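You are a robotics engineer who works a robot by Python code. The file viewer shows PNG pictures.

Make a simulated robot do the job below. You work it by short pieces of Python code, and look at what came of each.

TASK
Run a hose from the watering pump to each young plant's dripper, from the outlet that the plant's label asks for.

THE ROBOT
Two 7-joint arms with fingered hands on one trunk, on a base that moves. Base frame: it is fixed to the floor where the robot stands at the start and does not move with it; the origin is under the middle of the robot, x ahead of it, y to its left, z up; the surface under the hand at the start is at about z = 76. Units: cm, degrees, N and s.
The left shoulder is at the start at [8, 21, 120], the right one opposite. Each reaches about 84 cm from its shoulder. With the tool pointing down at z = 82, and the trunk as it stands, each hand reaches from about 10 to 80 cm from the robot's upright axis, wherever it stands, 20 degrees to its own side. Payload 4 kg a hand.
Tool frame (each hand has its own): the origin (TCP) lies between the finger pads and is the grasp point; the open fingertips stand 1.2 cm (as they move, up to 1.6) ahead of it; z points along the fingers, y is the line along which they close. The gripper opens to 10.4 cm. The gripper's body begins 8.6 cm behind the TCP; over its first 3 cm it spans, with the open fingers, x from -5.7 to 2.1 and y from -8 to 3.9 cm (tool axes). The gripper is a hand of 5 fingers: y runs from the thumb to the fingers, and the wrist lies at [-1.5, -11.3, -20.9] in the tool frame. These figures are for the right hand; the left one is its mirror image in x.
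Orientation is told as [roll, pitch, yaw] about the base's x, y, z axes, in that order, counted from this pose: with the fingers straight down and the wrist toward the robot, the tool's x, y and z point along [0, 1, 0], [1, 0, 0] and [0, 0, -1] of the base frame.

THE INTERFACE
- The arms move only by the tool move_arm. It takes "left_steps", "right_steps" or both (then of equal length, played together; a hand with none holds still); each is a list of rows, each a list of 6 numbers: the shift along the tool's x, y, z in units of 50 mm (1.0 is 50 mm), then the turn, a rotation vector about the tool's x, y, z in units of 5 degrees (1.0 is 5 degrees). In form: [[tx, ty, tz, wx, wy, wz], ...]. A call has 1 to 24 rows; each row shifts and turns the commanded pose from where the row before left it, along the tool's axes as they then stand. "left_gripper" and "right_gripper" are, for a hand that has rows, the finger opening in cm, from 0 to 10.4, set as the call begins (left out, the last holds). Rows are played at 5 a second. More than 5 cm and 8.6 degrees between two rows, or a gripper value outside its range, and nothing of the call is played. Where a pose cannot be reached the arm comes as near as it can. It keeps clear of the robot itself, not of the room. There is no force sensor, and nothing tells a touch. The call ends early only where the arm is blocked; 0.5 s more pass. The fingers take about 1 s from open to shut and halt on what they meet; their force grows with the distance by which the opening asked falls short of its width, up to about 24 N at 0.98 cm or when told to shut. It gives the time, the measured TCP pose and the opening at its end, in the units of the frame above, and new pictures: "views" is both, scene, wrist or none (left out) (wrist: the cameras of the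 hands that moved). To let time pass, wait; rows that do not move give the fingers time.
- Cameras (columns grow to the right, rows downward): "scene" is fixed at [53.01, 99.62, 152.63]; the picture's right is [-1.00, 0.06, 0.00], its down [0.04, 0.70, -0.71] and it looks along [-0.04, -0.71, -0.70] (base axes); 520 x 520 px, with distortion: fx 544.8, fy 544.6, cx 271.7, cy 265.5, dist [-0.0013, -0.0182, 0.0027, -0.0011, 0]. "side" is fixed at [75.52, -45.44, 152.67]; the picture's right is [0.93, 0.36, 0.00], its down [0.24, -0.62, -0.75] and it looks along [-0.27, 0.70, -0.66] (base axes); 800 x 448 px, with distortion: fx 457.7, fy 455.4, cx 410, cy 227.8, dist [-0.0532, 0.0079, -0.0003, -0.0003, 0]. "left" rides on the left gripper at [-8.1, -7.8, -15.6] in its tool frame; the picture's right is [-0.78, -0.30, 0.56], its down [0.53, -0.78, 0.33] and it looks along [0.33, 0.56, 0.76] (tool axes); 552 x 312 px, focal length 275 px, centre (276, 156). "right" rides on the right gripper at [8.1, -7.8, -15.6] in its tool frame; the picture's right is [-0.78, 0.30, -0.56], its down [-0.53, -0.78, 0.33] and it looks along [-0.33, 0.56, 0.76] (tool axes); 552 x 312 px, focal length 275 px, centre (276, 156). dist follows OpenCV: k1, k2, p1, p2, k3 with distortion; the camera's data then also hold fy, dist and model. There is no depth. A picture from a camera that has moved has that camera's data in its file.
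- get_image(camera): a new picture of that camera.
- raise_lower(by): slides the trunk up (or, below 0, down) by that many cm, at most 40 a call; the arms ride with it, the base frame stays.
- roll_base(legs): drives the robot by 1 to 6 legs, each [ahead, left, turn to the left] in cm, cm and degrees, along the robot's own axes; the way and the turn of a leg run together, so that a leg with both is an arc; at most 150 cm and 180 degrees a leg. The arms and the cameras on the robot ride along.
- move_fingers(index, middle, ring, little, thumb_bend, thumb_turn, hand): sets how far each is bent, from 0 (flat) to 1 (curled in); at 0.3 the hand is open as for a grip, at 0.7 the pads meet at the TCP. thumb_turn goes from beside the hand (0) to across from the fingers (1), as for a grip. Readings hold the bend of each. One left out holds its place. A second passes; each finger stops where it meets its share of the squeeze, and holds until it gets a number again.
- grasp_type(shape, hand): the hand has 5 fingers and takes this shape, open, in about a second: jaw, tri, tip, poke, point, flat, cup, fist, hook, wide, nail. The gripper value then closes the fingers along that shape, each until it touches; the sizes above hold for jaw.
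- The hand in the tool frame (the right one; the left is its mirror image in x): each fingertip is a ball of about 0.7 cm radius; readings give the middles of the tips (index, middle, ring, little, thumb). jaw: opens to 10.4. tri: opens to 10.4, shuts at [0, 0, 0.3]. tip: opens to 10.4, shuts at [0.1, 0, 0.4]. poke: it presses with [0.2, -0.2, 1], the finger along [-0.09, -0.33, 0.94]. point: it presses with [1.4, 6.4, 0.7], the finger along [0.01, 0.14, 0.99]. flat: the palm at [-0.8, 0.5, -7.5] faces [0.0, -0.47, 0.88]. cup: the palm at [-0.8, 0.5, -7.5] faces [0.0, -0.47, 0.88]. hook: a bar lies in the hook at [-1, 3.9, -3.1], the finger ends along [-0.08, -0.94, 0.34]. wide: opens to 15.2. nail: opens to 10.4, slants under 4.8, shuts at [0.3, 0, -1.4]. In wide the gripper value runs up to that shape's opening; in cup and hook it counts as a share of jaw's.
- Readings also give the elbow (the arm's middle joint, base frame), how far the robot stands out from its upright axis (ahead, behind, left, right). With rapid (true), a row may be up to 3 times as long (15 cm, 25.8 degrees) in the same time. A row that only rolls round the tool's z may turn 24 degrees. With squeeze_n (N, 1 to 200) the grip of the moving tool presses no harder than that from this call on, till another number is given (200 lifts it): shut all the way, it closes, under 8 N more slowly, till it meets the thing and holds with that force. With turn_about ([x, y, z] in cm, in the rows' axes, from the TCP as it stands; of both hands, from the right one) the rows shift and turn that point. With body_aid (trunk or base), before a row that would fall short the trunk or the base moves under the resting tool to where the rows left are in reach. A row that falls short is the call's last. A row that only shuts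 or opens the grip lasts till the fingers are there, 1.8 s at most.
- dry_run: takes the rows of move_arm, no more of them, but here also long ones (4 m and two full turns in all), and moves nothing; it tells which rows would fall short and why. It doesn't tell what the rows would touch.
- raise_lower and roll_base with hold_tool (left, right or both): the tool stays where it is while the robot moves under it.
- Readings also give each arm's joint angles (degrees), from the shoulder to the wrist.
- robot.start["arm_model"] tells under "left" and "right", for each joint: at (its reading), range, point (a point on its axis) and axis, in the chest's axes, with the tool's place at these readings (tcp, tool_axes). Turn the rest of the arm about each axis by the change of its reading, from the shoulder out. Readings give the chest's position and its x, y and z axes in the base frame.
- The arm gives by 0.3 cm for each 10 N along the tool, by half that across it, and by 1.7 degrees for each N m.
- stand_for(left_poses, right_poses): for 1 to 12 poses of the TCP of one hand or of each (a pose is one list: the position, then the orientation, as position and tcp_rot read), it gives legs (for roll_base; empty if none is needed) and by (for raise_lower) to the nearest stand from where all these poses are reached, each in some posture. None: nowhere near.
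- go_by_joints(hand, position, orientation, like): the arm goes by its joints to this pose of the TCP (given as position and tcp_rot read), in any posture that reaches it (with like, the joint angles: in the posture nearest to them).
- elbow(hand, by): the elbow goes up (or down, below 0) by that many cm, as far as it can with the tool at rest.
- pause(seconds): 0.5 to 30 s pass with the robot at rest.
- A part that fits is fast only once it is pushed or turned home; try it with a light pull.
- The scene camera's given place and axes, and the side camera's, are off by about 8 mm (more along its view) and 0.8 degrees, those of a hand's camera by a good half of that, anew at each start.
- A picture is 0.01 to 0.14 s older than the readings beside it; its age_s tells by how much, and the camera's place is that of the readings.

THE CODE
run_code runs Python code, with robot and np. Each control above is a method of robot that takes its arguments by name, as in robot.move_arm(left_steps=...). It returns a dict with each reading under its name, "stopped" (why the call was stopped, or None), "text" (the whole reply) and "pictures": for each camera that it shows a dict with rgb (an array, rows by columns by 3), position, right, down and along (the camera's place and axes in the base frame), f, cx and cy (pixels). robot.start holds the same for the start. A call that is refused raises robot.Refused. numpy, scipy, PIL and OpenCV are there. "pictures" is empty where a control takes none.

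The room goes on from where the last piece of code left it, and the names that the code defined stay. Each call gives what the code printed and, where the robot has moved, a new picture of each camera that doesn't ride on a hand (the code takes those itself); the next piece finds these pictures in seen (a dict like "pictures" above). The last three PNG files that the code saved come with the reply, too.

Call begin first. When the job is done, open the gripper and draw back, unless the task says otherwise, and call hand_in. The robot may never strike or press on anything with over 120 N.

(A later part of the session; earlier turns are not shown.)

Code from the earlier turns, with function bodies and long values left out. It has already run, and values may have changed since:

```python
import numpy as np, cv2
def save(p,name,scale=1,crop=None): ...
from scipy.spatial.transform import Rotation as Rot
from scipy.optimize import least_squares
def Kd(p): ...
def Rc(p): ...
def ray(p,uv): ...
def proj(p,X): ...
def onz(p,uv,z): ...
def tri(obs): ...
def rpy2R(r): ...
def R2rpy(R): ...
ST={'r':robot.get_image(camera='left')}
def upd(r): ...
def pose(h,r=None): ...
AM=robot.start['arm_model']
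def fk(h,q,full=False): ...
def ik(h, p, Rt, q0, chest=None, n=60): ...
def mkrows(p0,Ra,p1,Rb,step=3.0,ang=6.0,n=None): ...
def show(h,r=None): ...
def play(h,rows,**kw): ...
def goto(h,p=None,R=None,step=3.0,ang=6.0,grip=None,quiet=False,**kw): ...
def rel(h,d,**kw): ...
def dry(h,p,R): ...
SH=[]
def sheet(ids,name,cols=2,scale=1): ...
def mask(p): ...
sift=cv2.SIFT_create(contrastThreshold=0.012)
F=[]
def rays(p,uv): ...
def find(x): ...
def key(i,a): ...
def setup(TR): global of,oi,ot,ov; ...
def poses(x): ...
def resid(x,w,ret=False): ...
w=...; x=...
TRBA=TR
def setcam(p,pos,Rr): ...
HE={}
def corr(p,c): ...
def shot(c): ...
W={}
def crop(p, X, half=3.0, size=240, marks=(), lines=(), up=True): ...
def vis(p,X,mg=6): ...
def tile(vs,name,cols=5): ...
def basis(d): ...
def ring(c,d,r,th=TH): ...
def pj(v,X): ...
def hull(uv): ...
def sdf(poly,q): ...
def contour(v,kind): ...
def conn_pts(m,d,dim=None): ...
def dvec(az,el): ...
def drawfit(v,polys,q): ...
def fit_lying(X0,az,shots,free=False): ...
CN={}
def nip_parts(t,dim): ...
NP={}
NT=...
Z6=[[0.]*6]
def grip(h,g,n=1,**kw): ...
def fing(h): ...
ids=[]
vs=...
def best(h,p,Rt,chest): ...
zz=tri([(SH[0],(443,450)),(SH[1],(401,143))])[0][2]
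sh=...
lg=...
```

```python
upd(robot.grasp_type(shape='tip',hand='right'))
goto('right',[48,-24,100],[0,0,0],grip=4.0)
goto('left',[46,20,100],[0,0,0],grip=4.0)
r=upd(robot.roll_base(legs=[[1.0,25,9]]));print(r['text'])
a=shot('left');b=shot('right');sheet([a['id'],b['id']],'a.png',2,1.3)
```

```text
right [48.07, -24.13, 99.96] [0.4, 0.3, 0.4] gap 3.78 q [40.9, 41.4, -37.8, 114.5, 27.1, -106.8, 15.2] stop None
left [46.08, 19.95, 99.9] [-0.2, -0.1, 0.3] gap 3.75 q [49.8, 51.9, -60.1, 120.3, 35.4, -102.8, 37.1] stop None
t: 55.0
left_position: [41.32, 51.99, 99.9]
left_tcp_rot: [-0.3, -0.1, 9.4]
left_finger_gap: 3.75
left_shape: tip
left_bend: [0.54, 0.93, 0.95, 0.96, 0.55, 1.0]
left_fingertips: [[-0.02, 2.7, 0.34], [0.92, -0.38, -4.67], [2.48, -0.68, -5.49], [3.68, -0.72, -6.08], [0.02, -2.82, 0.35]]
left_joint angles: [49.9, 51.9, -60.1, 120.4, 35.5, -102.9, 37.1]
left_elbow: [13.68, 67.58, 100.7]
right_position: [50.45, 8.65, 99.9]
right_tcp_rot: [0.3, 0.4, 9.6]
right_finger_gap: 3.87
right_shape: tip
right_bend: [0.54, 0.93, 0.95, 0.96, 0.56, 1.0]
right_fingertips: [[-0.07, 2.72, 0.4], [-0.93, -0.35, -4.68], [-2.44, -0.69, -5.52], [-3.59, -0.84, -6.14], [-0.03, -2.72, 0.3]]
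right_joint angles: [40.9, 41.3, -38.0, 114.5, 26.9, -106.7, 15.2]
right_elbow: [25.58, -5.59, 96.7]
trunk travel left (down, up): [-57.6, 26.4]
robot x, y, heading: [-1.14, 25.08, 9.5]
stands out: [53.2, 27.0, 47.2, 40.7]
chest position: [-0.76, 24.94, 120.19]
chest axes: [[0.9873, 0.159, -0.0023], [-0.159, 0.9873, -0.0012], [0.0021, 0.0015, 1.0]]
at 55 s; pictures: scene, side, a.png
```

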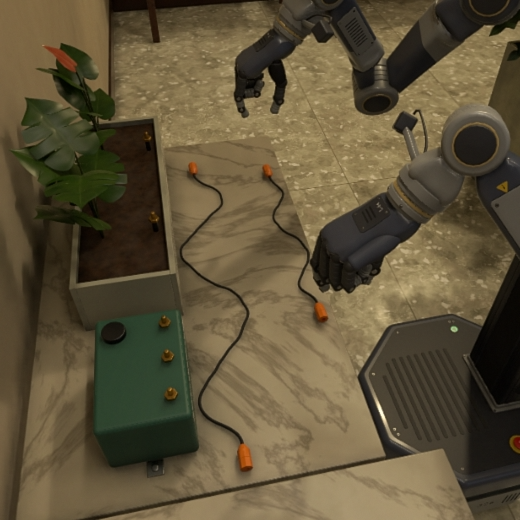

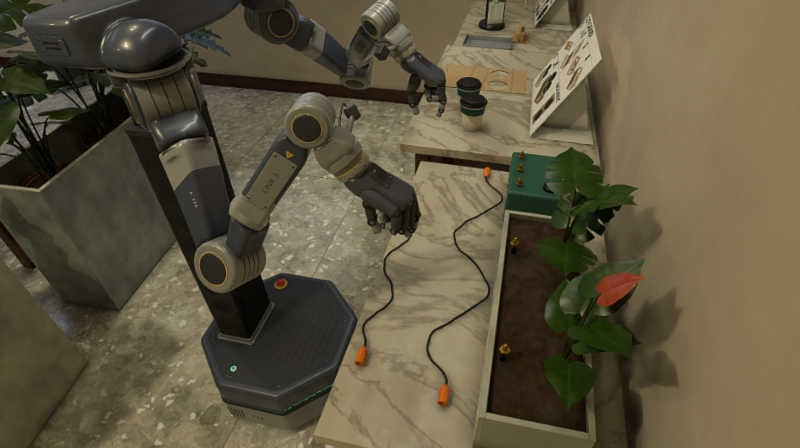

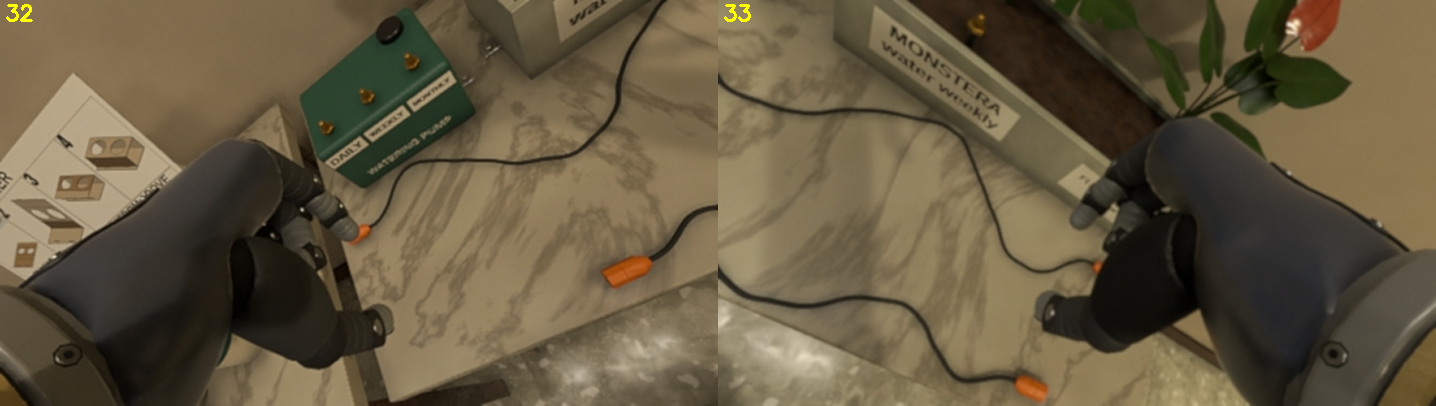

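```python
e,X,dd=resid(x,w,True)
en=np.linalg.norm(e,axis=1);tmax=np.zeros(len(TRBA));np.maximum.at(tmax,ot,en)
MAPX=[];MAPD=[];MAPT=[]
for k,t in enumerate(TRBA):
    if tmax[k]>1.0: continue
    vv=np.array([X[k]-SH[o[0]]['position'] for o in t]);vv/=np.linalg.norm(vv,axis=1,keepdims=True)
    if (vv@vv.T).min()>np.cos(np.radians(12)): continue
    for o in t:
        for a in np.where(np.abs(F[o[0]][0]-o[1:]).max(1)<0.02)[0]: MAPX.append(X[k]);MAPD.append(F[o[0]][1][a]);MAPT.append(k)
MAPX=np.array(MAPX);MAPD=np.array(MAPD);MAPT=np.array(MAPT);print(len(set(MAPT)))
def loc(p,gate=10,sp=1.0,sr=1.0,apply=False):
    g=cv2.cvtColor(p['rgb'],cv2.COLOR_RGB2GRAY);k,d=sift.detectAndCompute(g,mask(p));d=np.sqrt(d/d.sum(1,keepdims=True));uv=np.array([a.pt for a in k])-0.25
    fr=(MAPX-p['position'])@p['along']>5;pu=proj(p,MAPX)
    Dm=np.sqrt(np.maximum(2-2*d@MAPD.T,0));Dm[np.linalg.norm(uv[:,None]-pu[None],axis=2)>gate]=9;Dm[:,~fr]=9
    j=Dm.argmin(1);ok=Dm.min(1)<0.42;uv=uv[ok];Q=MAPX[j[ok]];R_=Rc(p)
    if len(Q)<6: print('few',len(Q));return None
    def f(z,s=None):
        Xc=(Q-p['position']-z[:3])@(Rot.from_rotvec(np.radians(z[3:])).as_matrix()@R_)
        e=Xc[:,:2]/Xc[:,2:]*p['f']+[p['cx'],p['cy']]-uv
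        return e if s is None else np.r_[(e*s[:,None]).ravel()/0.4,z[:3]/sp,z[3:]/sr]
    z=np.zeros(6)
    for s in [5,2,1,0.6,0.6]:
        ww=1/(1+(np.linalg.norm(f(z),axis=1)/s)**2);z=least_squares(f,z,args=(ww,)).x
    Rn=Rot.from_rotvec(np.radians(z[3:])).as_matrix()@R_;pn=p['position']+z[:3]
    tR=Rn@HE[p['cam']][1].T;tp=pn-tR@HE[p['cam']][0]
    print('loc',p['id'],'n',(np.linalg.norm(f(z),axis=1)<1).sum(),'/',len(Q),'cam d',z,'tcp',tp,R2rpy(tR),'tcp-read',tp-p['tcp'][0])
    if apply: setcam(p,pn,Rn);p['tcp2']=(tp,tR)
    return tp,tR
loc(SH[32]);loc(SH[33]);loc(SH[29])
ch=([-0.76,24.94,120],9.15)
for k,h,s in [('shortA','left',1),('longA','left',1),('shortB','right',-1),('longB','right',-1)]:
    print('  ',k,best(h,CN[k][:3],rpy2R([40*s,0,10]),ch),end='')
print()
for k,h,s in [('weekly','left',1),('daily','left',1),('dmon','right',-1),('dfla','right',-1)]:
    print('  ',k,[best(h,NT[k]+[0,0,1],rpy2R([-50*s,0,y*s]),ch) for y in (-20,0,20,40,60,80)])
```

```text
596
loc 32 n 231 / 265 cam d [-0.05 -0.08  0.02  0.09  0.01 -0.04] tcp [41.23 51.9  99.94] [-0.2  -0.12  9.4 ] tcp-read [-0.09 -0.09  0.04]
loc 33 n 83 / 100 cam d [ 0.02 -0.01  0.02 -0.01 -0.11 -0.07] tcp [50.39  8.69 99.96] [0.27 0.32 9.43] tcp-read [-0.06  0.04  0.06]
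loc 29 n 145 / 179 cam d [ 0.03 -0.03  0.    0.13 -0.07 -0.01] tcp [46.07 48.03 98.1 ] [-39.35  -0.03   0.06] tcp-read [0.01 0.03 0.05]
   shortA 24(e95)   longA 50(e96)   shortB 45(e90)   longB 58(e95)
   weekly ['X26', '13(e106)', '48(e99)', '65(e96)', '68(e94)', '53(e94)']
   daily ['X31', 'X3', '40(e100)', '61(e97)', '70(e95)', '58(e94)']
   dmon ['25(e103)', '53(e97)', '67(e94)', '64(e94)', '49(e95)', '34(e97)']
   dfla ['X26', '11(e106)', '47(e98)', '63(e95)', '67(e94)', '54(e94)']
at 55 s; pictures: none, as the robot has not moved
```

```python
polyL=np.array([[0,215],[120,140],[165,103],[205,103],[262,150],[290,190],[310,230],[310,265],[262,290],[150,312],[0,312]])
polyR=np.array([[552,190],[430,120],[385,86],[340,86],[285,125],[258,165],[238,220],[238,255],[300,280],[400,312],[552,312]])
TIP=np.array([0,0,0.35])
goto('right',[48.3,-5,90],[0,0,10])
dA=dvec(CN['shortA'][3],0);gA=CN['shortA'][:3]-1.9*dA;gA[2]=76.92
RA=rpy2R([40,0,CN['shortA'][3]-90]);pA=gA-RA@TIP
print(dry('left',pA+[0,0,6],RA))
goto('left',pA+[0,0,6],RA)
a=shot('left');b=shot('right');loc(a,apply=True);loc(b,apply=True);sheet([a['id'],b['id']],'a.png',1,2)
print(ST['r']['left_elbow'])
```

```text
right [48.33, -5.0, 89.83] [0.0, 0.1, 10.0] gap 3.87 q [64.7, 21.9, -34.0, 108.8, 29.4, -91.7, -19.6] stop None
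every row is in reach
left fingertips at the last pose, as now bent (base frame): [[43.9, 38.9, 82.8], [41.3, 35.8, 87.3], [40.9, 36.5, 89.0], [40.7, 37.0, 90.2], [38.5, 37.9, 82.9]]
left [41.2, 38.22, 83.15] [40.2, 0.0, 10.3] gap 3.75 q [2.5, 48.0, -88.1, 85.0, 1.5, -115.0, 59.5] stop None
loc 34 n 16 / 38 cam d [-0.06  0.1   0.08 -0.41 -0.1  -0.21] tcp [41.27 38.26 83.09] [39.78 -0.07 10.04] tcp-read [ 0.07  0.04 -0.06]
loc 35 n 51 / 62 cam d [ 0.09  0.12  0.1  -0.11  0.08 -0.12] tcp [48.42 -4.99 89.97] [-0.02  0.18  9.86] tcp-read [0.1  0.01 0.1 ]
[24.67, 53.26, 99.72]
at 59 s; pictures: scene, side, a.png
```

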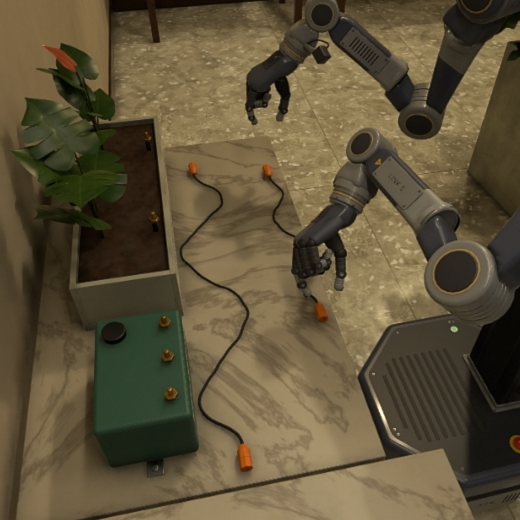

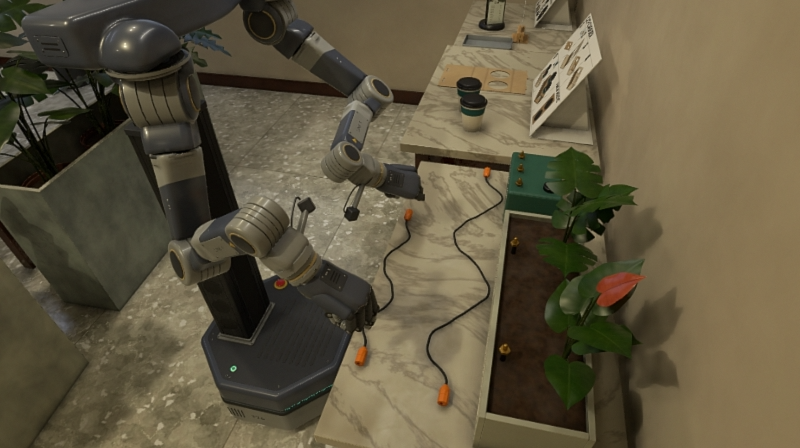

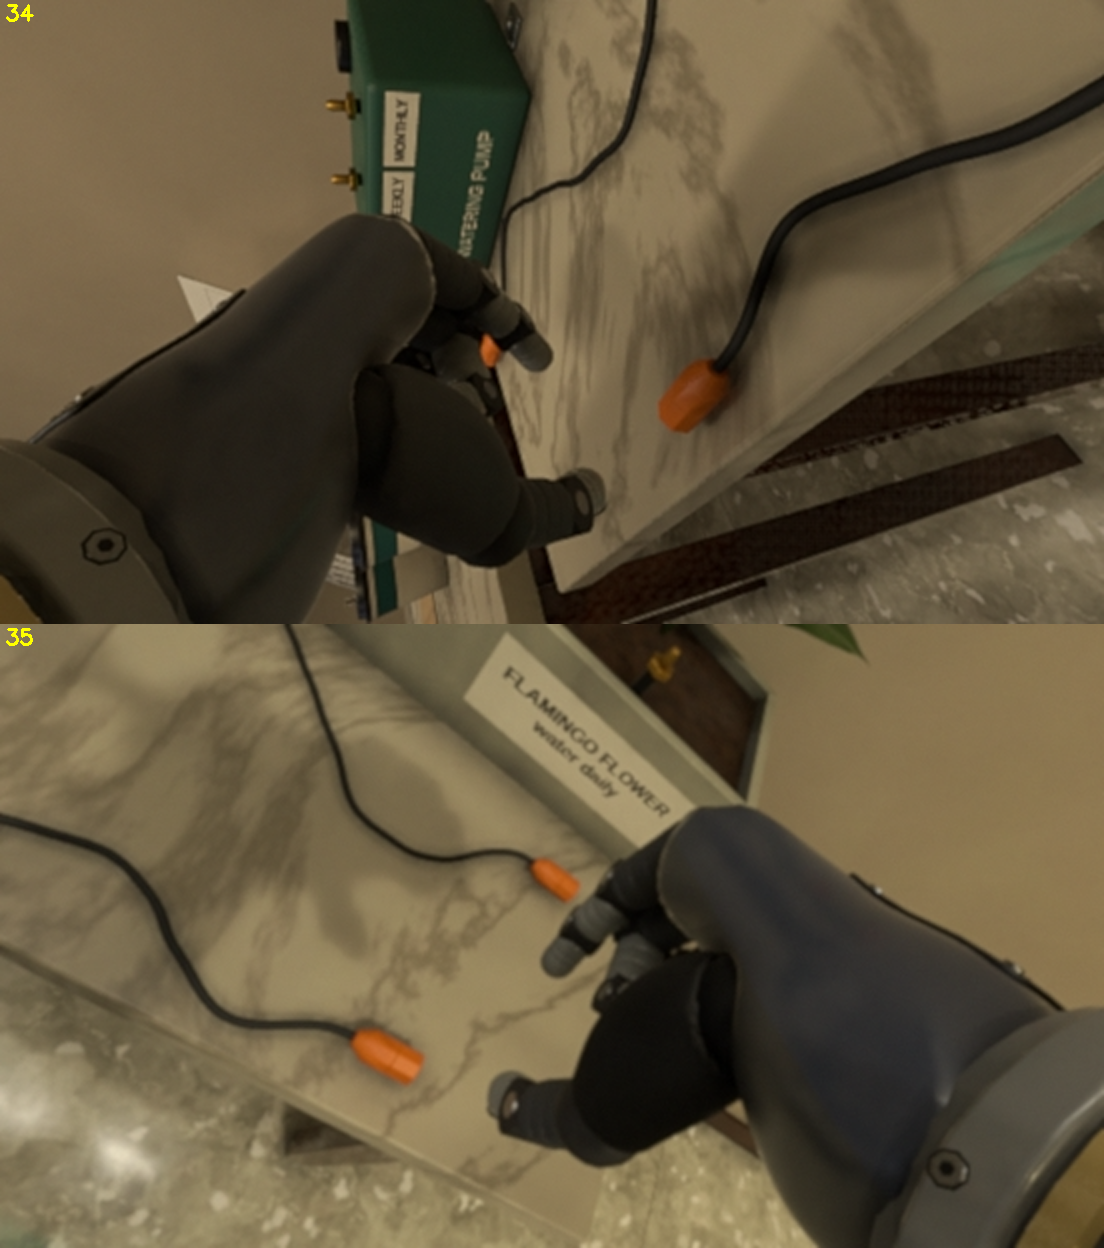

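```python
x_,vs=fit_lying(W['shortA'],100,[SH[i] for i in [0,4,10,13,32,34]]);print(x_);CN['shortA']=x_
x_,vs2=fit_lying(W['shortB'],-80,[SH[i] for i in [1,3,5,18,22,35]]);print(x_);CN['shortB']=x_
dA=dvec(CN['shortA'][3],0);gA=CN['shortA'][:3]-1.9*dvec(*CN['shortA'][3:5]);print(gA);gA[2]=76.95
RA=rpy2R([40,0,CN['shortA'][3]-90]);pA=gA-RA@TIP
print(dry('left',pA,RA))
goto('left',pA+[0,0,1.2],RA,step=1.5)
def tips(h,p=None):
    tp,tR=p['tcp2'] if p is not None else pose(h);return tp+np.array(ST['r'][h+'_fingertips'])@tR.T
def circ(p,c,r=0.7): return ring(c,c-p['position'],r,np.linspace(0,2*np.pi,25))
def look(h,others=('scene','side'),half=4.5,name='a.png',extra=[],X=None,size=450):
    a=shot(h);T=tips(h,a);c=(T[0]+T[4])/2 if X is None else X
    ps=[a]+[shot(o) for o in others]
    tile([crop(p,c,half,size,lines=[circ(p,T[0]),circ(p,T[4])]+extra) for p in ps],name,len(ps));print('tips',T[0],T[4],'mid',(T[0]+T[4])/2)
    return ps
ps=look('left')
```

```text
[40.93 40.27 76.97 99.93 -1.87]
[ 48.62  -4.93  76.82 -79.75  -4.41]
[41.25 38.4  77.03]
every row is in reach
left fingertips at the last pose, as now bent (base frame): [[44.0, 38.9, 76.9], [41.4, 35.8, 81.4], [41.0, 36.4, 83.0], [40.8, 37.0, 84.2], [38.6, 37.9, 77.0]]
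left [41.27, 38.07, 78.37] [40.2, 0.0, 10.2] gap 3.75 q [1.8, 43.9, -89.8, 78.2, -1.1, -108.6, 62.6] stop None
tips [43.95 38.79 78.04] [38.51 37.85 78.06] mid [41.23 38.32 78.05]
at 61 s; pictures: scene, side, a.png
```

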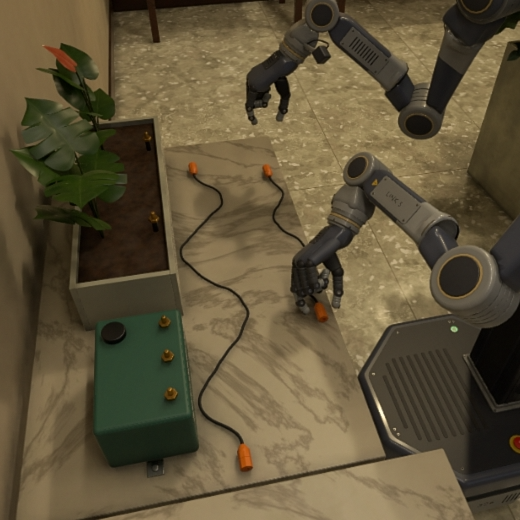

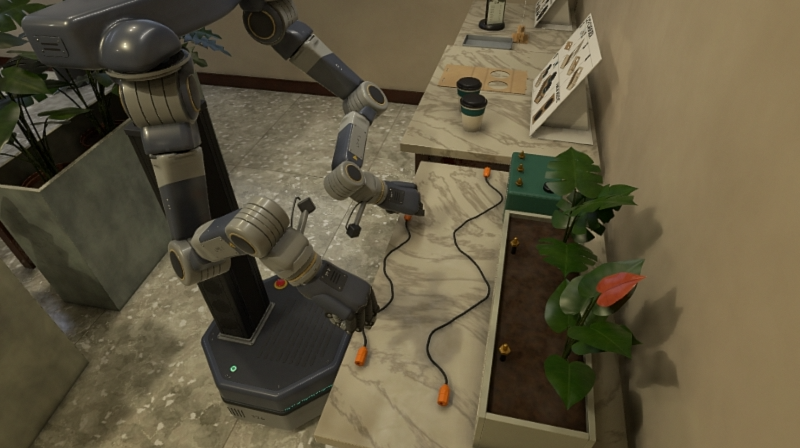

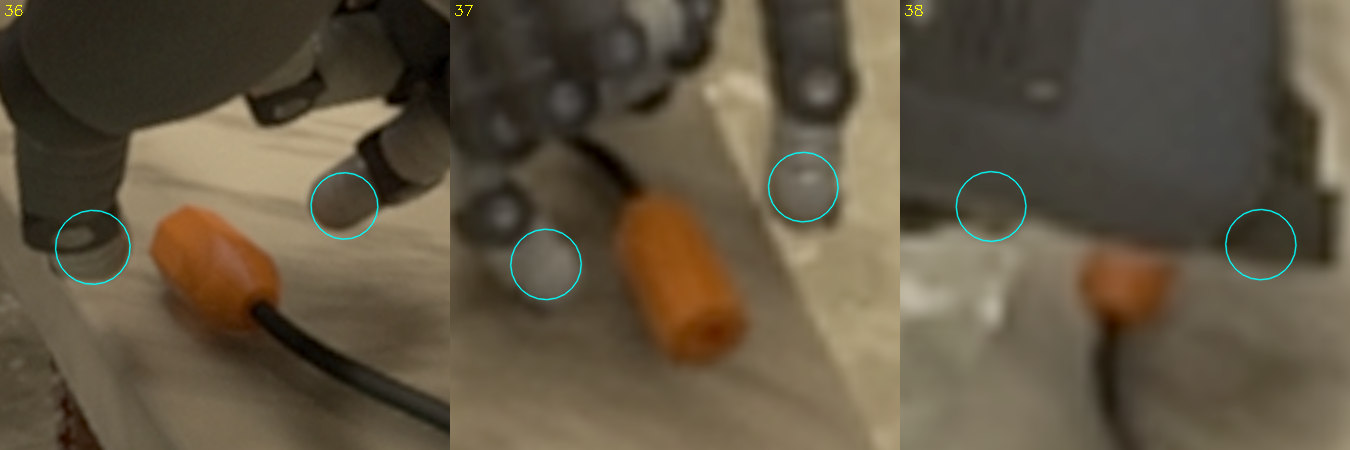

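```python
def nudge(h,d,n=1,**kw):
    tR=pose(h)[1];return play(h,[np.r_[tR.T@np.array(d,float)/5/n,0,0,0].tolist()]*n,**kw)
nudge('left',[0,0.05,-1.15],2,left_gripper=2.8);show('left')
grip('left',0,1,squeeze_n=5);fing('left')
grip('left',0,3,squeeze_n=18);fing('left');show('left')
ps=look('left')
nudge('left',[0,0,2.0],3);fing('left');show('left')
ps=look('left',name='b.png')
```

```text
left [41.26, 38.09, 77.43] [40.0, 0.1, 9.6] gap 2.89 q [1.7, 43.5, -91.1, 76.7, -0.8, -106.8, 63.7] stop None
left tip 1.31 [0.64, 0.96, 0.98, 0.99, 0.63, 1.0] [[-0.12, 1.21, 0.48], [0.77, -0.36, -5.13], [2.51, -0.75, -6.0], [3.57, -0.86, -6.54], [-0.02, -1.63, 0.32]]
left tip 1.28 [0.66, 1.0, 1.0, 1.0, 0.64, 1.0] [[-0.11, 1.14, 0.43], [0.76, -0.35, -5.79], [2.44, -0.47, -6.45], [3.67, -0.42, -6.95], [-0.03, -1.52, 0.24]]
left [41.26, 38.09, 77.42] [40.0, 0.1, 9.6] gap 1.28 q [1.7, 43.5, -91.1, 76.7, -0.8, -106.8, 63.7] stop None
tips [42.41 38.51 76.89] [39.8  38.01 77.09] mid [41.1  38.26 76.99]
left tip 1.28 [0.66, 1.0, 1.0, 1.0, 0.64, 1.0] [[-0.11, 1.14, 0.43], [0.76, -0.35, -5.79], [2.44, -0.47, -6.45], [3.67, -0.42, -6.95], [-0.03, -1.52, 0.24]]
left [41.29, 38.28, 79.39] [40.0, 0.1, 9.7] gap 1.28 q [2.4, 44.8, -90.1, 79.9, -0.4, -109.5, 61.9] stop None
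tips [42.46 38.66 78.88] [39.85 38.15 79.08] mid [41.16 38.41 78.98]
at 66 s; pictures: scene, side, a.png, b.png
```

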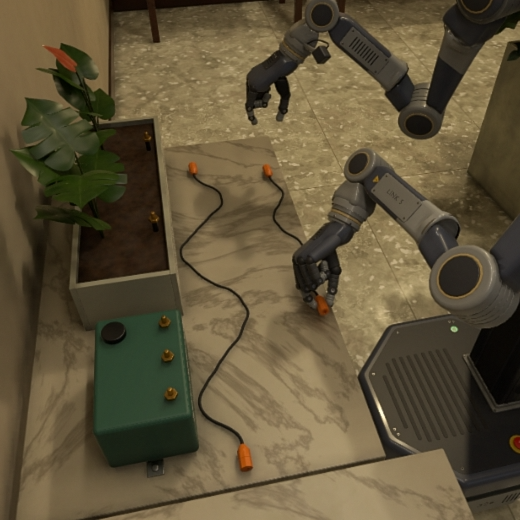

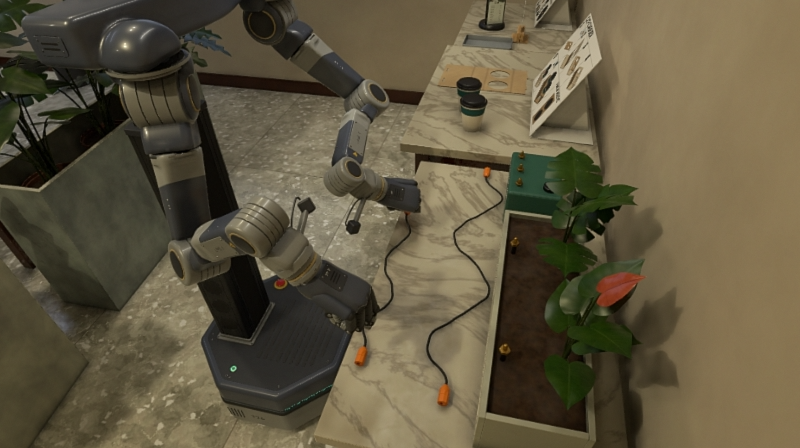

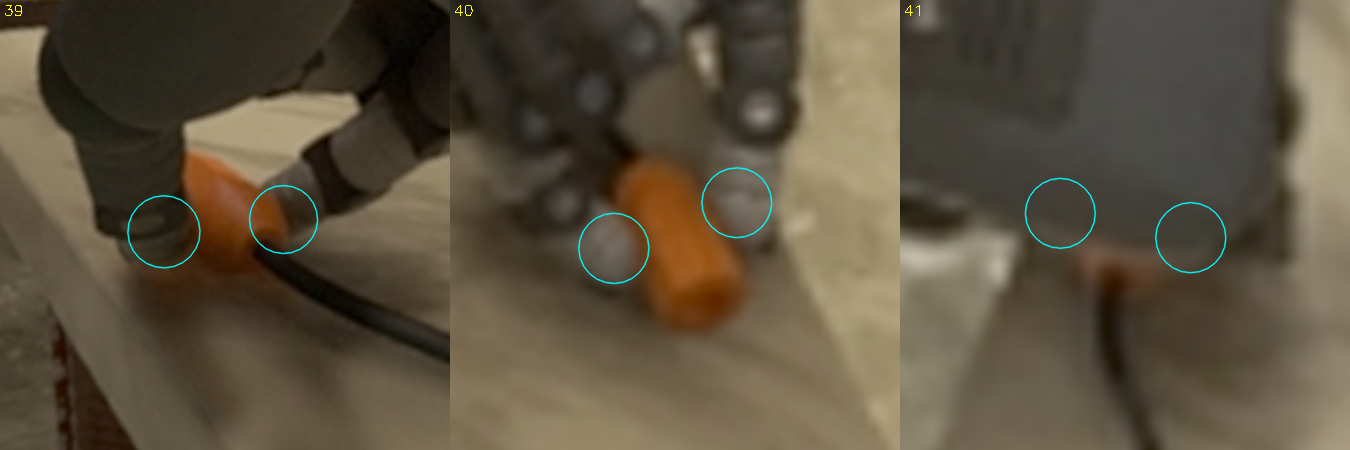

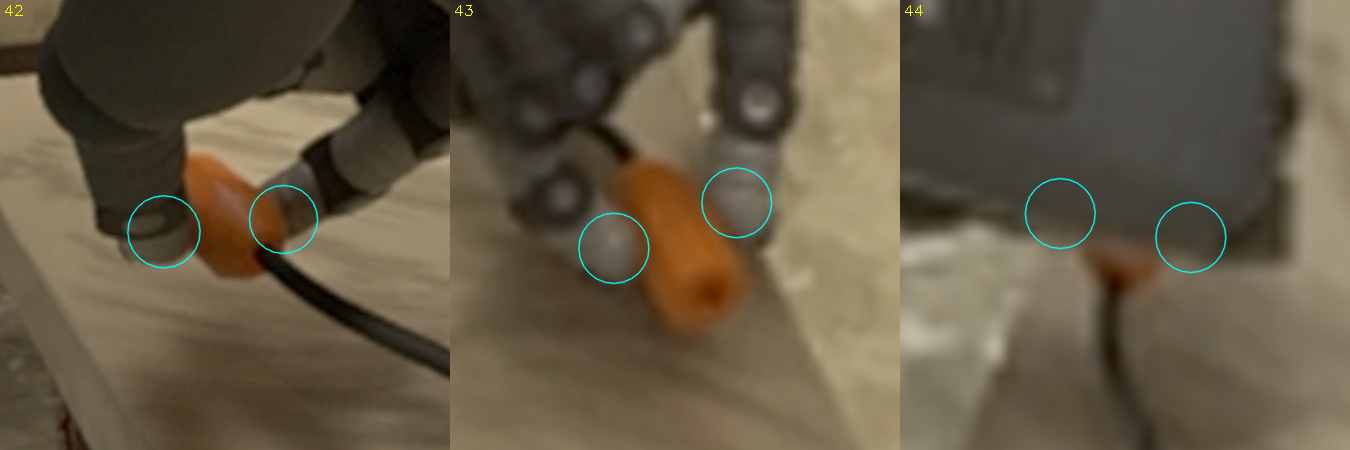

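```python
goto('left',[44,36.5,82],[0,0,10],step=1.5,ang=4);fing('left')
def ocontour(v,thr=None):
    im=cv2.GaussianBlur(v['rgb'].astype('f4'),(0,0),1.5);r,g,b=im[...,0],im[...,1],im[...,2]
    s=r-g;core=(s>0.38*r)&(s>18)
    if core.sum()<50: return np.zeros((0,2))
    # local half level between inside and outside
    k=v['rgb'].shape[0]/30
    cf=cv2.erode(core.astype('u1'),np.ones((5,5))).astype('f4');of_=1-cv2.dilate(core.astype('u1'),np.ones((int(k*1.5)|1,)*2)).astype('f4')
    fg=cv2.GaussianBlur(s*cf,(0,0),k)/(cv2.GaussianBlur(cf,(0,0),k)+1e-6);bg=cv2.GaussianBlur(s*of_,(0,0),k)/(cv2.GaussianBlur(of_,(0,0),k)+1e-6)
    m=((s>(fg+bg)/2)&(of_<0.5)|(cf>0)).astype('u1')
    cs,_=cv2.findContours(m,cv2.RETR_EXTERNAL,cv2.CHAIN_APPROX_NONE)
    cs=[c[::3,0] for c in cs if len(c)>40]
    return np.vstack(cs).astype(float) if cs else np.zeros((0,2))
def fit_held(h,ps,m0,d0,name='a.png',half=3.2,size=360,sp=0.5,sd=15,tcps=None,marks=None):
    # m0,d0 in the tool frame; every picture has its own tool pose
    tcps=tcps or [ps[0]['tcp2']]*len(ps)
    m0=np.array(m0,float);d0,a,b=basis(np.array(d0,float))
    vs=[crop(p,t[0]+t[1]@(m0-1.6*d0),half,size) for p,t in zip(ps,tcps)];qs=[ocontour(v) for v in vs];ws=[p['f']/v['f'] for p,v in zip(ps,vs)]
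    def md(z):
        d=d0+np.radians(z[3])*a+np.radians(z[4])*b;d/=np.linalg.norm(d);return m0-1.8*d0+z[:3]+1.8*d,d
    def f(z,sc):
        m,d=md(z);P_=conn_pts(m,d);out=[]
        for v,q,w_,t in zip(vs,qs,ws,tcps):
            if not len(q): continue
            e=sdf(hull(pj(v,t[0]+P_@t[1].T)),q)*w_
            out.append(np.sqrt(3*w_)*np.where(e>0,np.sqrt(np.log1p((e/(2*sc))**2))*2*sc,-sc*np.sqrt(e**2/(sc**2+e**2)))/0.4)
        return np.concatenate(out+[z[:3]/sp,z[3:]/sd])
    z=np.full(5,1e-3)
    for sc in [2,1,0.6]: z=least_squares(f,z,args=(sc,),x_scale=[.1,.1,.1,3,3]).x
    m,d=md(z)
    for v,q,t in zip(vs,qs,tcps): drawfit(v,[hull(pj(v,t[0]+conn_pts(m,d)@t[1].T))],q)
    tile(vs,name,min(len(vs),4))
    t=tcps[0];print('tool m',m,'d',d,'ang in xz',np.degrees(np.arctan2(d[2],abs(d[0]))).round(1),'y',np.degrees(np.arcsin(d[1])).round(1),'| world m',t[0]+t[1]@m,'d',t[1]@d)
    return m,d
dL0=np.array([np.cos(np.radians(40)),0,np.sin(np.radians(40))]);mL0=np.array([-0.05,-0.2,0.35])+1.9*dL0
mL,dL=fit_held('left',ps[:2],mL0,dL0,'b.png')
ps=[shot(c) for c in ['left','scene','side']]
mL,dL=fit_held('left',ps,mL0,dL0)
```

```text
left [44.2, 36.4, 81.84] [0.0, -0.4, 10.1] gap 1.28 q [31.6, 37.9, -87.8, 100.3, 5.1, -82.4, 63.6] stop None
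left tip 1.28 [0.66, 1.0, 1.0, 1.0, 0.64, 1.0] [[-0.11, 1.14, 0.43], [0.76, -0.35, -5.79], [2.44, -0.47, -6.45], [3.67, -0.42, -6.95], [-0.03, -1.52, 0.24]]
tool m [ 1.49 -0.01  1.56] d [0.78 0.03 0.63] ang in xz 38.8 y 1.5 | world m [41.   40.4  79.04] d [-0.14  0.99  0.02]
tool m [ 1.48 -0.11  1.45] d [0.8  0.01 0.6 ] ang in xz 37.0 y 0.7 | world m [43.83 37.89 80.35] d [-0.12  0.79 -0.6 ]
at 69 s; pictures: scene, side, b.png, a.png
```

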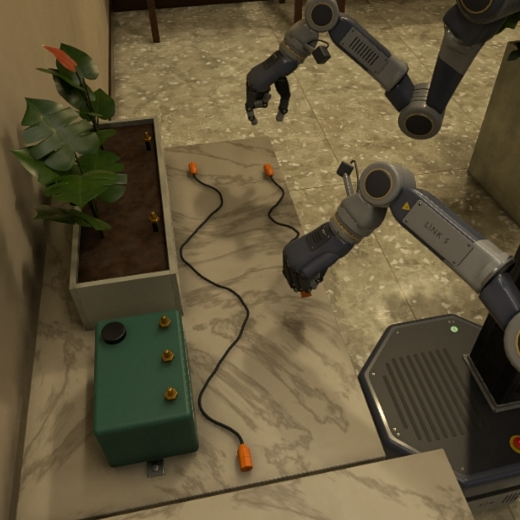

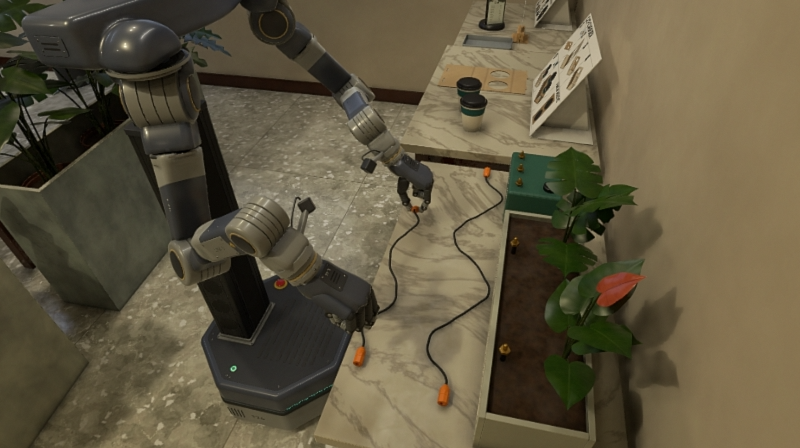

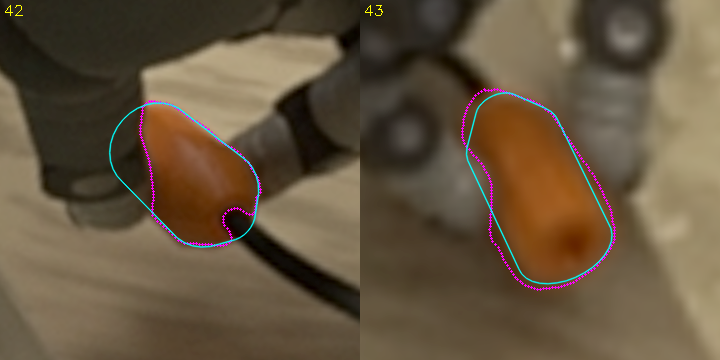

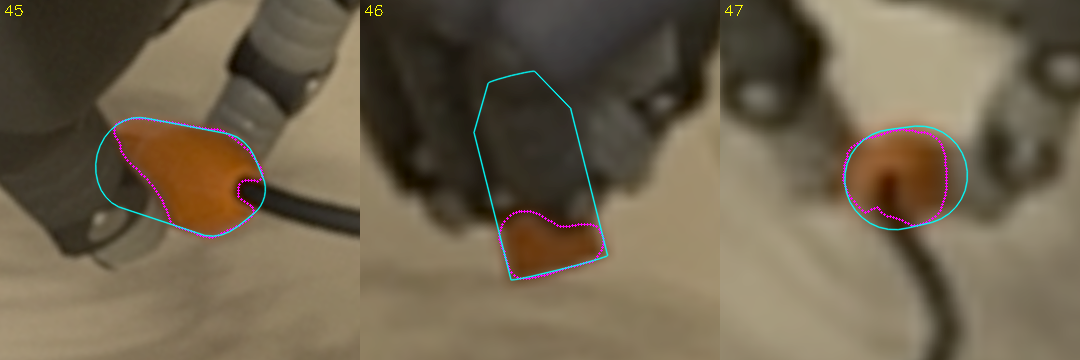

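```python
b=shot('right');loc(b,apply=True)
x_,vs=fit_lying(W['shortB']+[-0.4,0,0],-80,[b,ps[1],ps[2]]);print(x_);tile(vs,'b.png',3)
CN['shortB']=x_
gB=x_[:3]-1.9*dvec(*x_[3:5]);print(gB);gB[2]=76.9
RB=rpy2R([-40,0,x_[3]+90]);pB=gB-RB@TIP
print(dry('right',pB+[0,0,5],RB))
goto('right',pB+[0,0,5],RB)
ps=look('right',X=gB+[0,0,1],half=6)
```

```text
loc 48 n 43 / 53 cam d [ 0.09  0.02  0.12  0.07  0.07 -0.06] tcp [48.43 -5.03 89.96] [0.16 0.16 9.92] tcp-read [ 0.1  -0.04  0.1 ]
[ 48.35  -5.12  76.97 -78.66  -1.5 ]
[47.98 -3.25 77.02]
every row is in reach
right fingertips at the last pose, as now bent (base frame): [[50.5, -2.7, 82.0], [47.0, -0.8, 86.5], [46.8, -1.5, 88.1], [46.8, -2.0, 89.4], [45.1, -3.7, 82.1]]
right [47.89, -2.82, 82.3] [-39.8, -0.1, 11.1] gap 3.87 q [60.8, -8.5, -50.1, 108.8, -31.1, -56.4, -23.5] stop None
tips [50.62 -2.54 82.1 ] [45.26 -3.49 82.14] mid [47.94 -3.01 82.12]
at 70 s; pictures: scene, side, b.png, a.png
```

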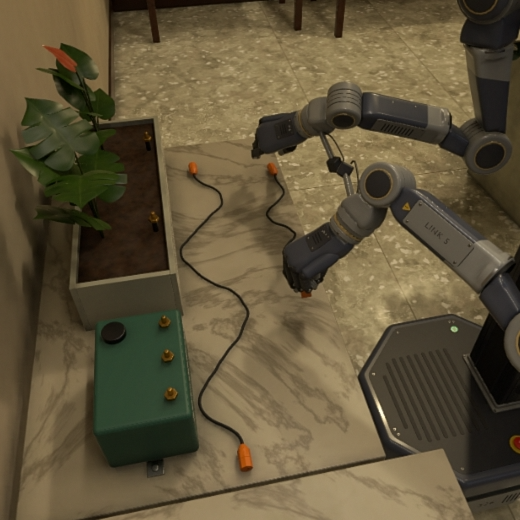

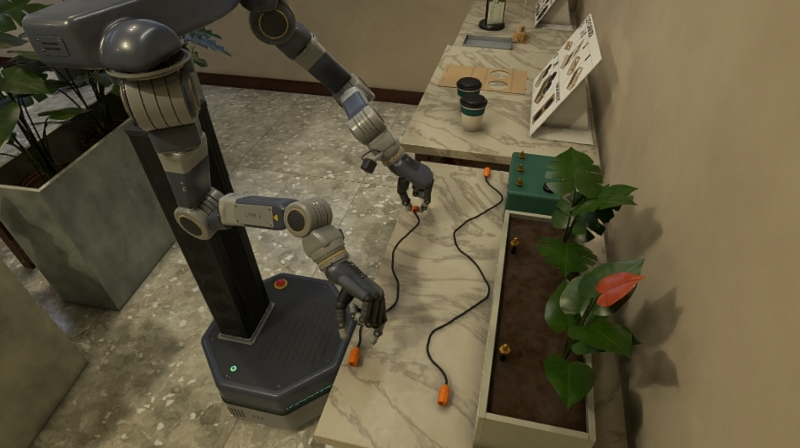

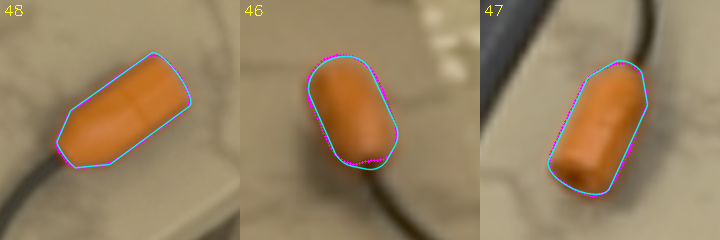

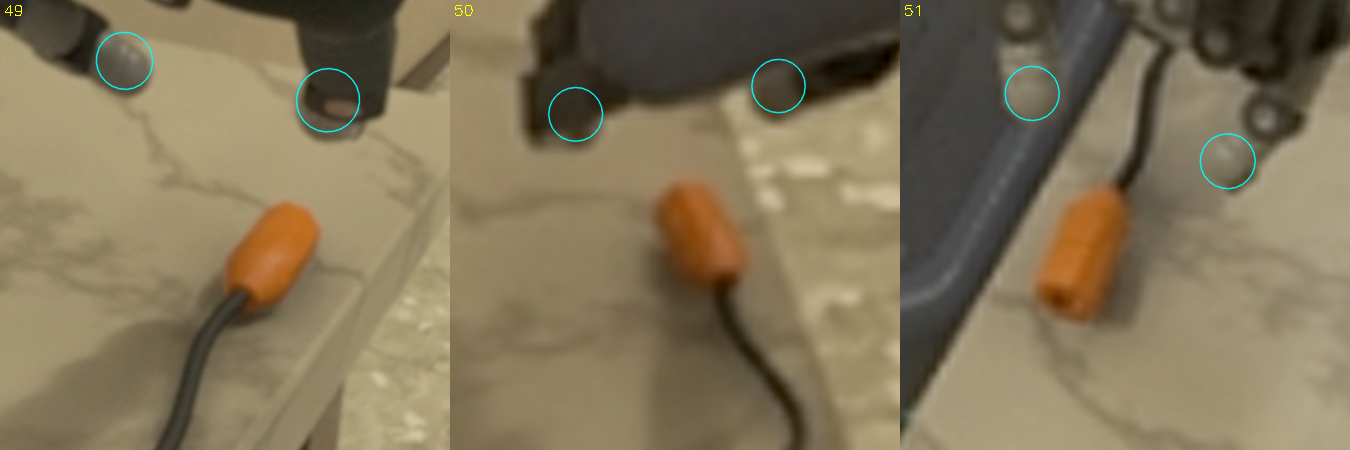

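```python
b=shot('right');d_=shot('side')
x_,vs=fit_lying(np.array([46.9,-3.6,76.95]),-80,[b,d_]);print(x_)
gB=x_[:3]-1.9*dvec(*x_[3:5]);print(gB);gB[2]=76.92
RB=rpy2R([-40,0,x_[3]+90]);pB=gB-RB@TIP
goto('right',pB,RB,step=1.4)
b=shot('right');d_=shot('side')
x_,vs2=fit_lying(gB,-80,[b,d_]);print(x_,x_[:3]-1.9*dvec(*x_[3:5]),tips('right',b)[[0,4]].mean(0))
tile(vs+vs2,'b.png',4)
ps=look('right')
```

```text
[ 47.45  -5.66  76.78 -75.44  -4.85]
[46.97 -3.82 76.94]
right [46.75, -3.76, 77.12] [-40.2, 0.1, 14.7] gap 3.87 q [59.8, -15.3, -40.0, 103.2, -26.7, -40.9, -33.0] stop None
[ 47.41  -5.76  76.76 -76.14  -0.31] [46.95 -3.91 76.77] [46.83 -3.98 76.94]
tips [49.48 -3.33 76.93] [44.19 -4.62 76.98] mid [46.83 -3.98 76.95]
at 72 s; pictures: scene, side, b.png, a.png
```

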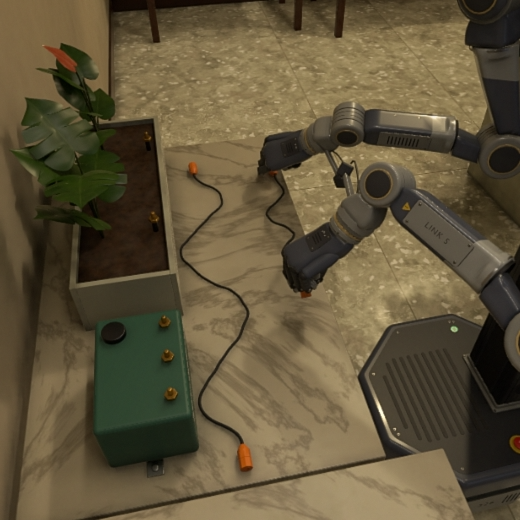

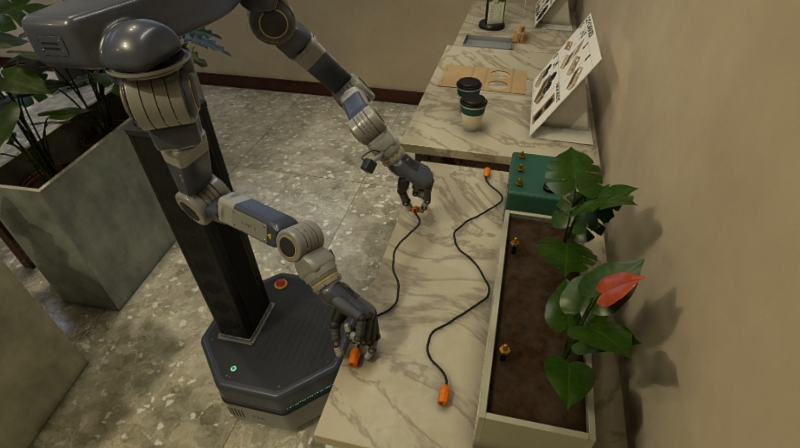

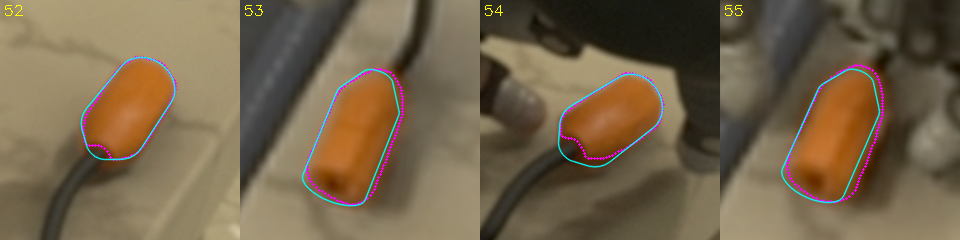

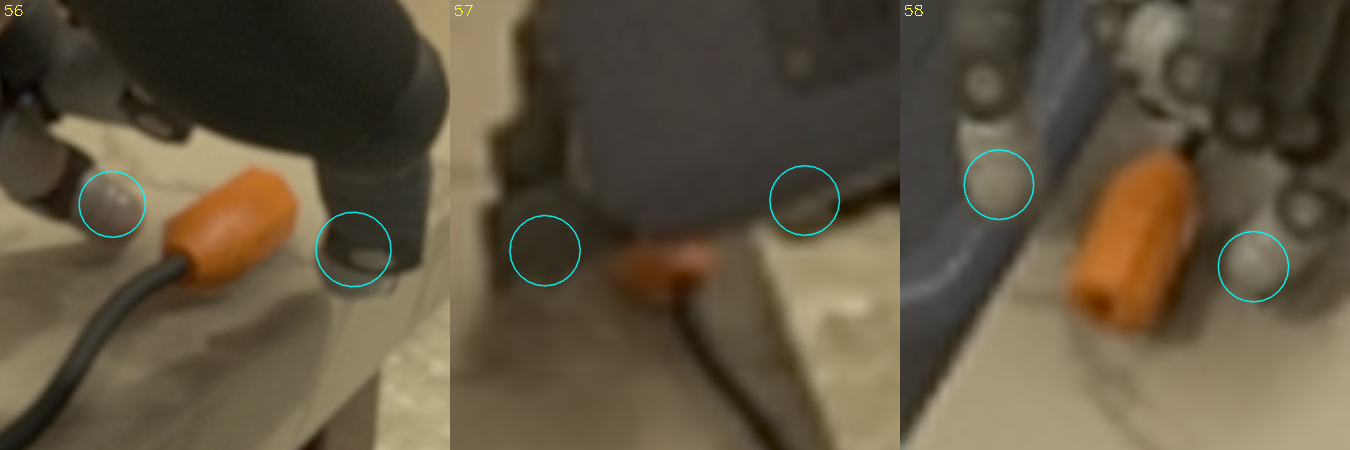

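```python
nudge('right',[0.25,0.1,0.0],1,right_gripper=2.8)
grip('right',0,1,squeeze_n=5);fing('right')
grip('right',0,3,squeeze_n=18);fing('right');show('right')
nudge('right',[0.5,0.5,3.0],3);fing('right');show('right')
ps=look('right',name='b.png')
dR0=dL0*[-1,1,1];mR0=mL0*[-1,1,1]
mR,dR=fit_held('right',[ps[0],ps[2]],mR0,dR0)
```

```text
right tip 1.61 [0.64, 0.95, 0.98, 0.99, 0.64, 1.0] [[0.0, 1.4, 0.49], [-0.96, -0.35, -5.09], [-2.52, -0.72, -5.87], [-3.7, -0.81, -6.6], [0.05, -1.59, 0.3]]
right tip 1.17 [0.64, 1.0, 1.0, 1.0, 0.65, 1.0] [[0.0, 1.4, 0.49], [-0.75, -0.16, -5.96], [-2.47, -0.47, -6.45], [-3.78, -0.45, -6.98], [0.02, -1.37, 0.31]]
right [47.05, -3.59, 77.29] [-40.2, 0.1, 14.7] gap 1.17 q [59.9, -14.5, -40.8, 102.7, -27.2, -41.3, -31.9] stop None
right tip 1.17 [0.64, 1.0, 1.0, 1.0, 0.65, 1.0] [[0.0, 1.4, 0.49], [-0.75, -0.16, -5.96], [-2.47, -0.47, -6.45], [-3.78, -0.45, -6.98], [0.02, -1.37, 0.31]]
right [47.53, -3.07, 80.29] [-40.2, 0.1, 14.7] gap 1.17 q [59.0, -12.0, -43.5, 106.9, -27.2, -48.4, -30.8] stop None
tips [49.02 -3.02 79.92] [46.31 -3.59 80.05] mid [47.67 -3.3  79.99]
tool m [-1.44 -0.06  1.77] d [-0.77 -0.07  0.63] ang in xz 39.3 y -4.1 | world m [48.1  -5.25 79.88] d [ 0.18 -0.98  0.02]
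at 77 s; pictures: scene, side, b.png, a.png
```

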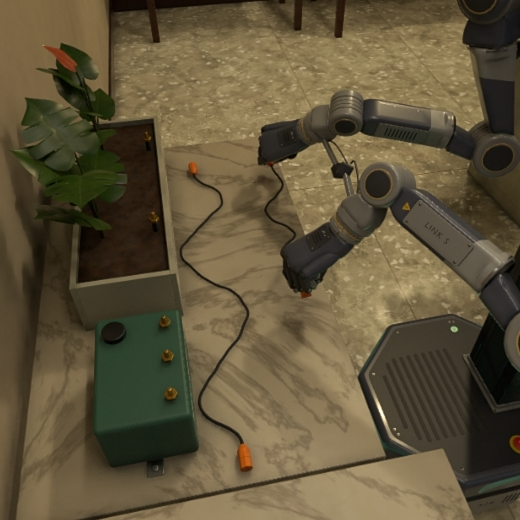

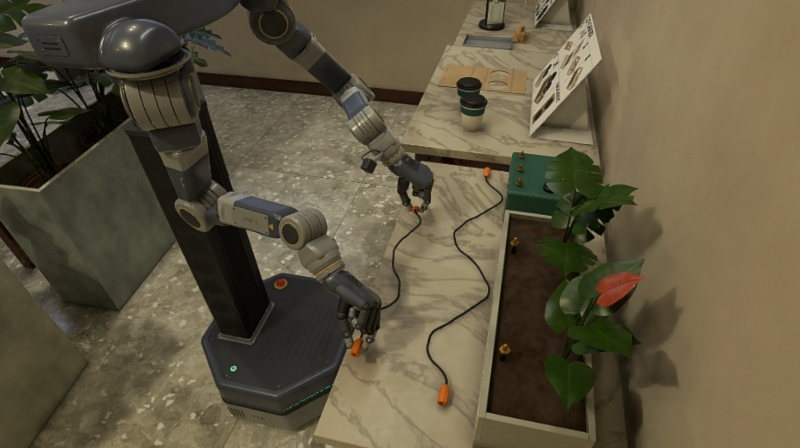

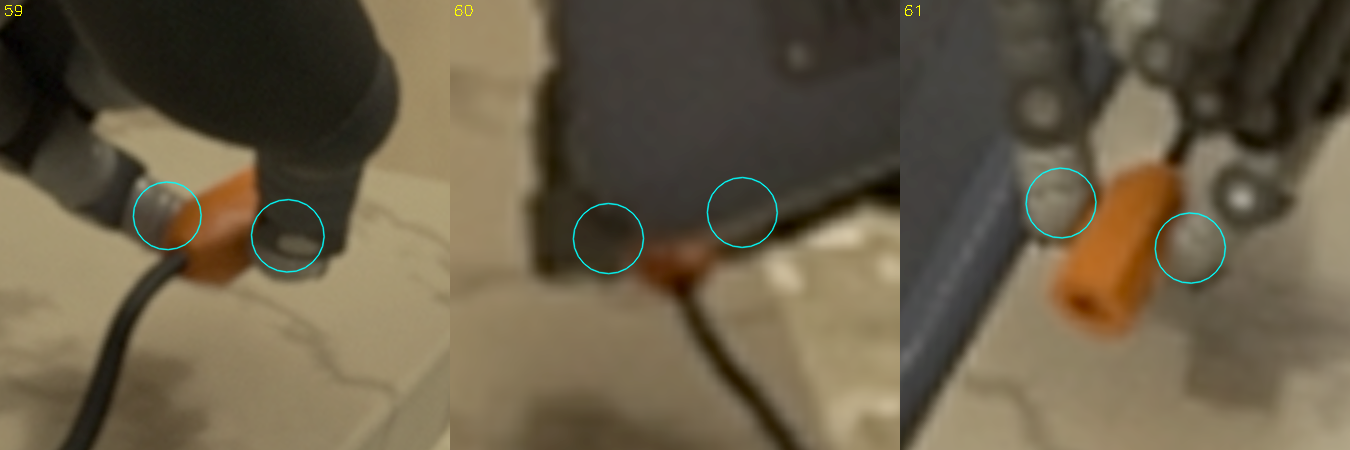

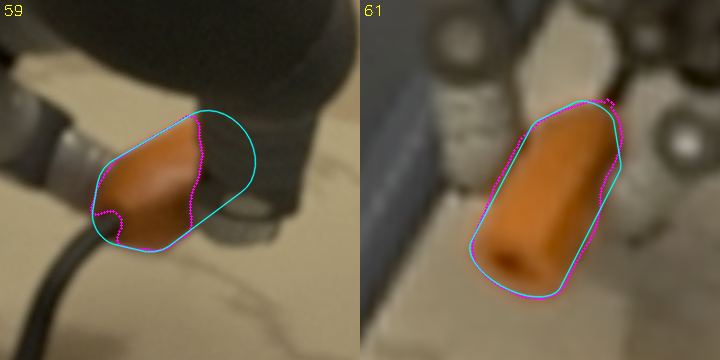

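```python
def goto2(pl,Rl,pr,Rr,step=2.0,ang=4.0,**kw):
    Rl=np.array(Rl) if np.ndim(Rl)==2 else rpy2R(Rl);Rr=np.array(Rr) if np.ndim(Rr)==2 else rpy2R(Rr)
    a=(*pose('left'),np.array(pl,float),Rl);b=(*pose('right'),np.array(pr,float),Rr)
    n=max(len(mkrows(*a,step,ang)),len(mkrows(*b,step,ang)));A=mkrows(*a,n=n);B=mkrows(*b,n=n)
    for i in range(0,n,24):
        r=upd(robot.move_arm(left_steps=A[i:i+24],right_steps=B[i:i+24],**kw))
        if r['stopped']: print('STOP',r['stopped']);break
    show('left');show('right')
goto2([48,38,86],[-10,0,15],[51,5,85],[0,0,10])
goto2([53,43,93],[-52,0,30],[57,19,93],[51,0,-20])
fing('left');fing('right')
ps=[shot(c) for c in ['left','right','scene','side']]
loc(ps[0]);loc(ps[1])
sheet([ps[0]['id'],ps[1]['id']],'c.png',1,1.6)
mL,dL=fit_held('left',ps,mL,dL,'a.png')
mR,dR=fit_held('right',[ps[1],ps[0],ps[2],ps[3]],mR,dR,'b.png')
```

```text
left [47.94, 37.9, 86.01] [-10.2, 0.1, 14.9] gap 1.23 q [33.5, 40.9, -78.6, 100.4, 14.1, -78.6, 63.1] stop None
right [51.05, 4.83, 84.88] [0.2, -0.1, 10.0] gap 1.18 q [56.3, 16.1, -46.0, 105.4, 17.1, -79.1, -6.1] stop None
left [53.09, 43.06, 93.13] [-52.0, 0.4, 30.3] gap 1.25 q [55.3, 27.6, -70.1, 101.8, 30.8, -49.3, 61.5] stop None
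right [56.98, 18.91, 92.9] [50.7, -0.1, -20.0] gap 1.18 q [39.1, 13.7, -37.5, 104.5, 24.7, -57.1, 47.3] stop None
left tip 1.25 [0.65, 1.0, 1.0, 1.0, 0.64, 1.0] [[-0.13, 1.21, 0.43], [0.75, -0.32, -5.95], [2.52, -0.46, -6.64], [3.67, -0.42, -6.95], [0.03, -1.5, 0.29]]
right tip 1.18 [0.64, 1.0, 1.0, 1.0, 0.65, 1.0] [[0.09, 1.39, 0.44], [-0.75, -0.16, -5.96], [-2.47, -0.47, -6.45], [-3.78, -0.45, -6.98], [0.02, -1.37, 0.31]]
loc 62 n 46 / 69 cam d [-0.04  0.01 -0.05  0.02 -0.12  0.13] tcp [53.06 43.16 93.11] [-52.05   0.22  30.37] tcp-read [-0.03  0.1  -0.02]
loc 63 n 57 / 89 cam d [ 0.02  0.13 -0.11 -0.03 -0.03  0.08] tcp [56.97 19.03 92.77] [ 50.7   -0.15 -19.9 ] tcp-read [-0.01  0.12 -0.13]
tool m [ 1.45 -0.07  1.49] d [0.79 0.02 0.62] ang in xz 38.0 y 0.9 | world m [53.13 42.84 91.08] d [ 0.01  0.01 -1.  ]
tool m [-1.49 -0.13  1.8 ] d [-0.79 -0.1   0.61] ang in xz 37.5 y -5.6 | world m [56.99 19.36 90.58] d [-0.1  0.  -1. ]
at 84 s; pictures: scene, side, c.png, a.png, b.png
```

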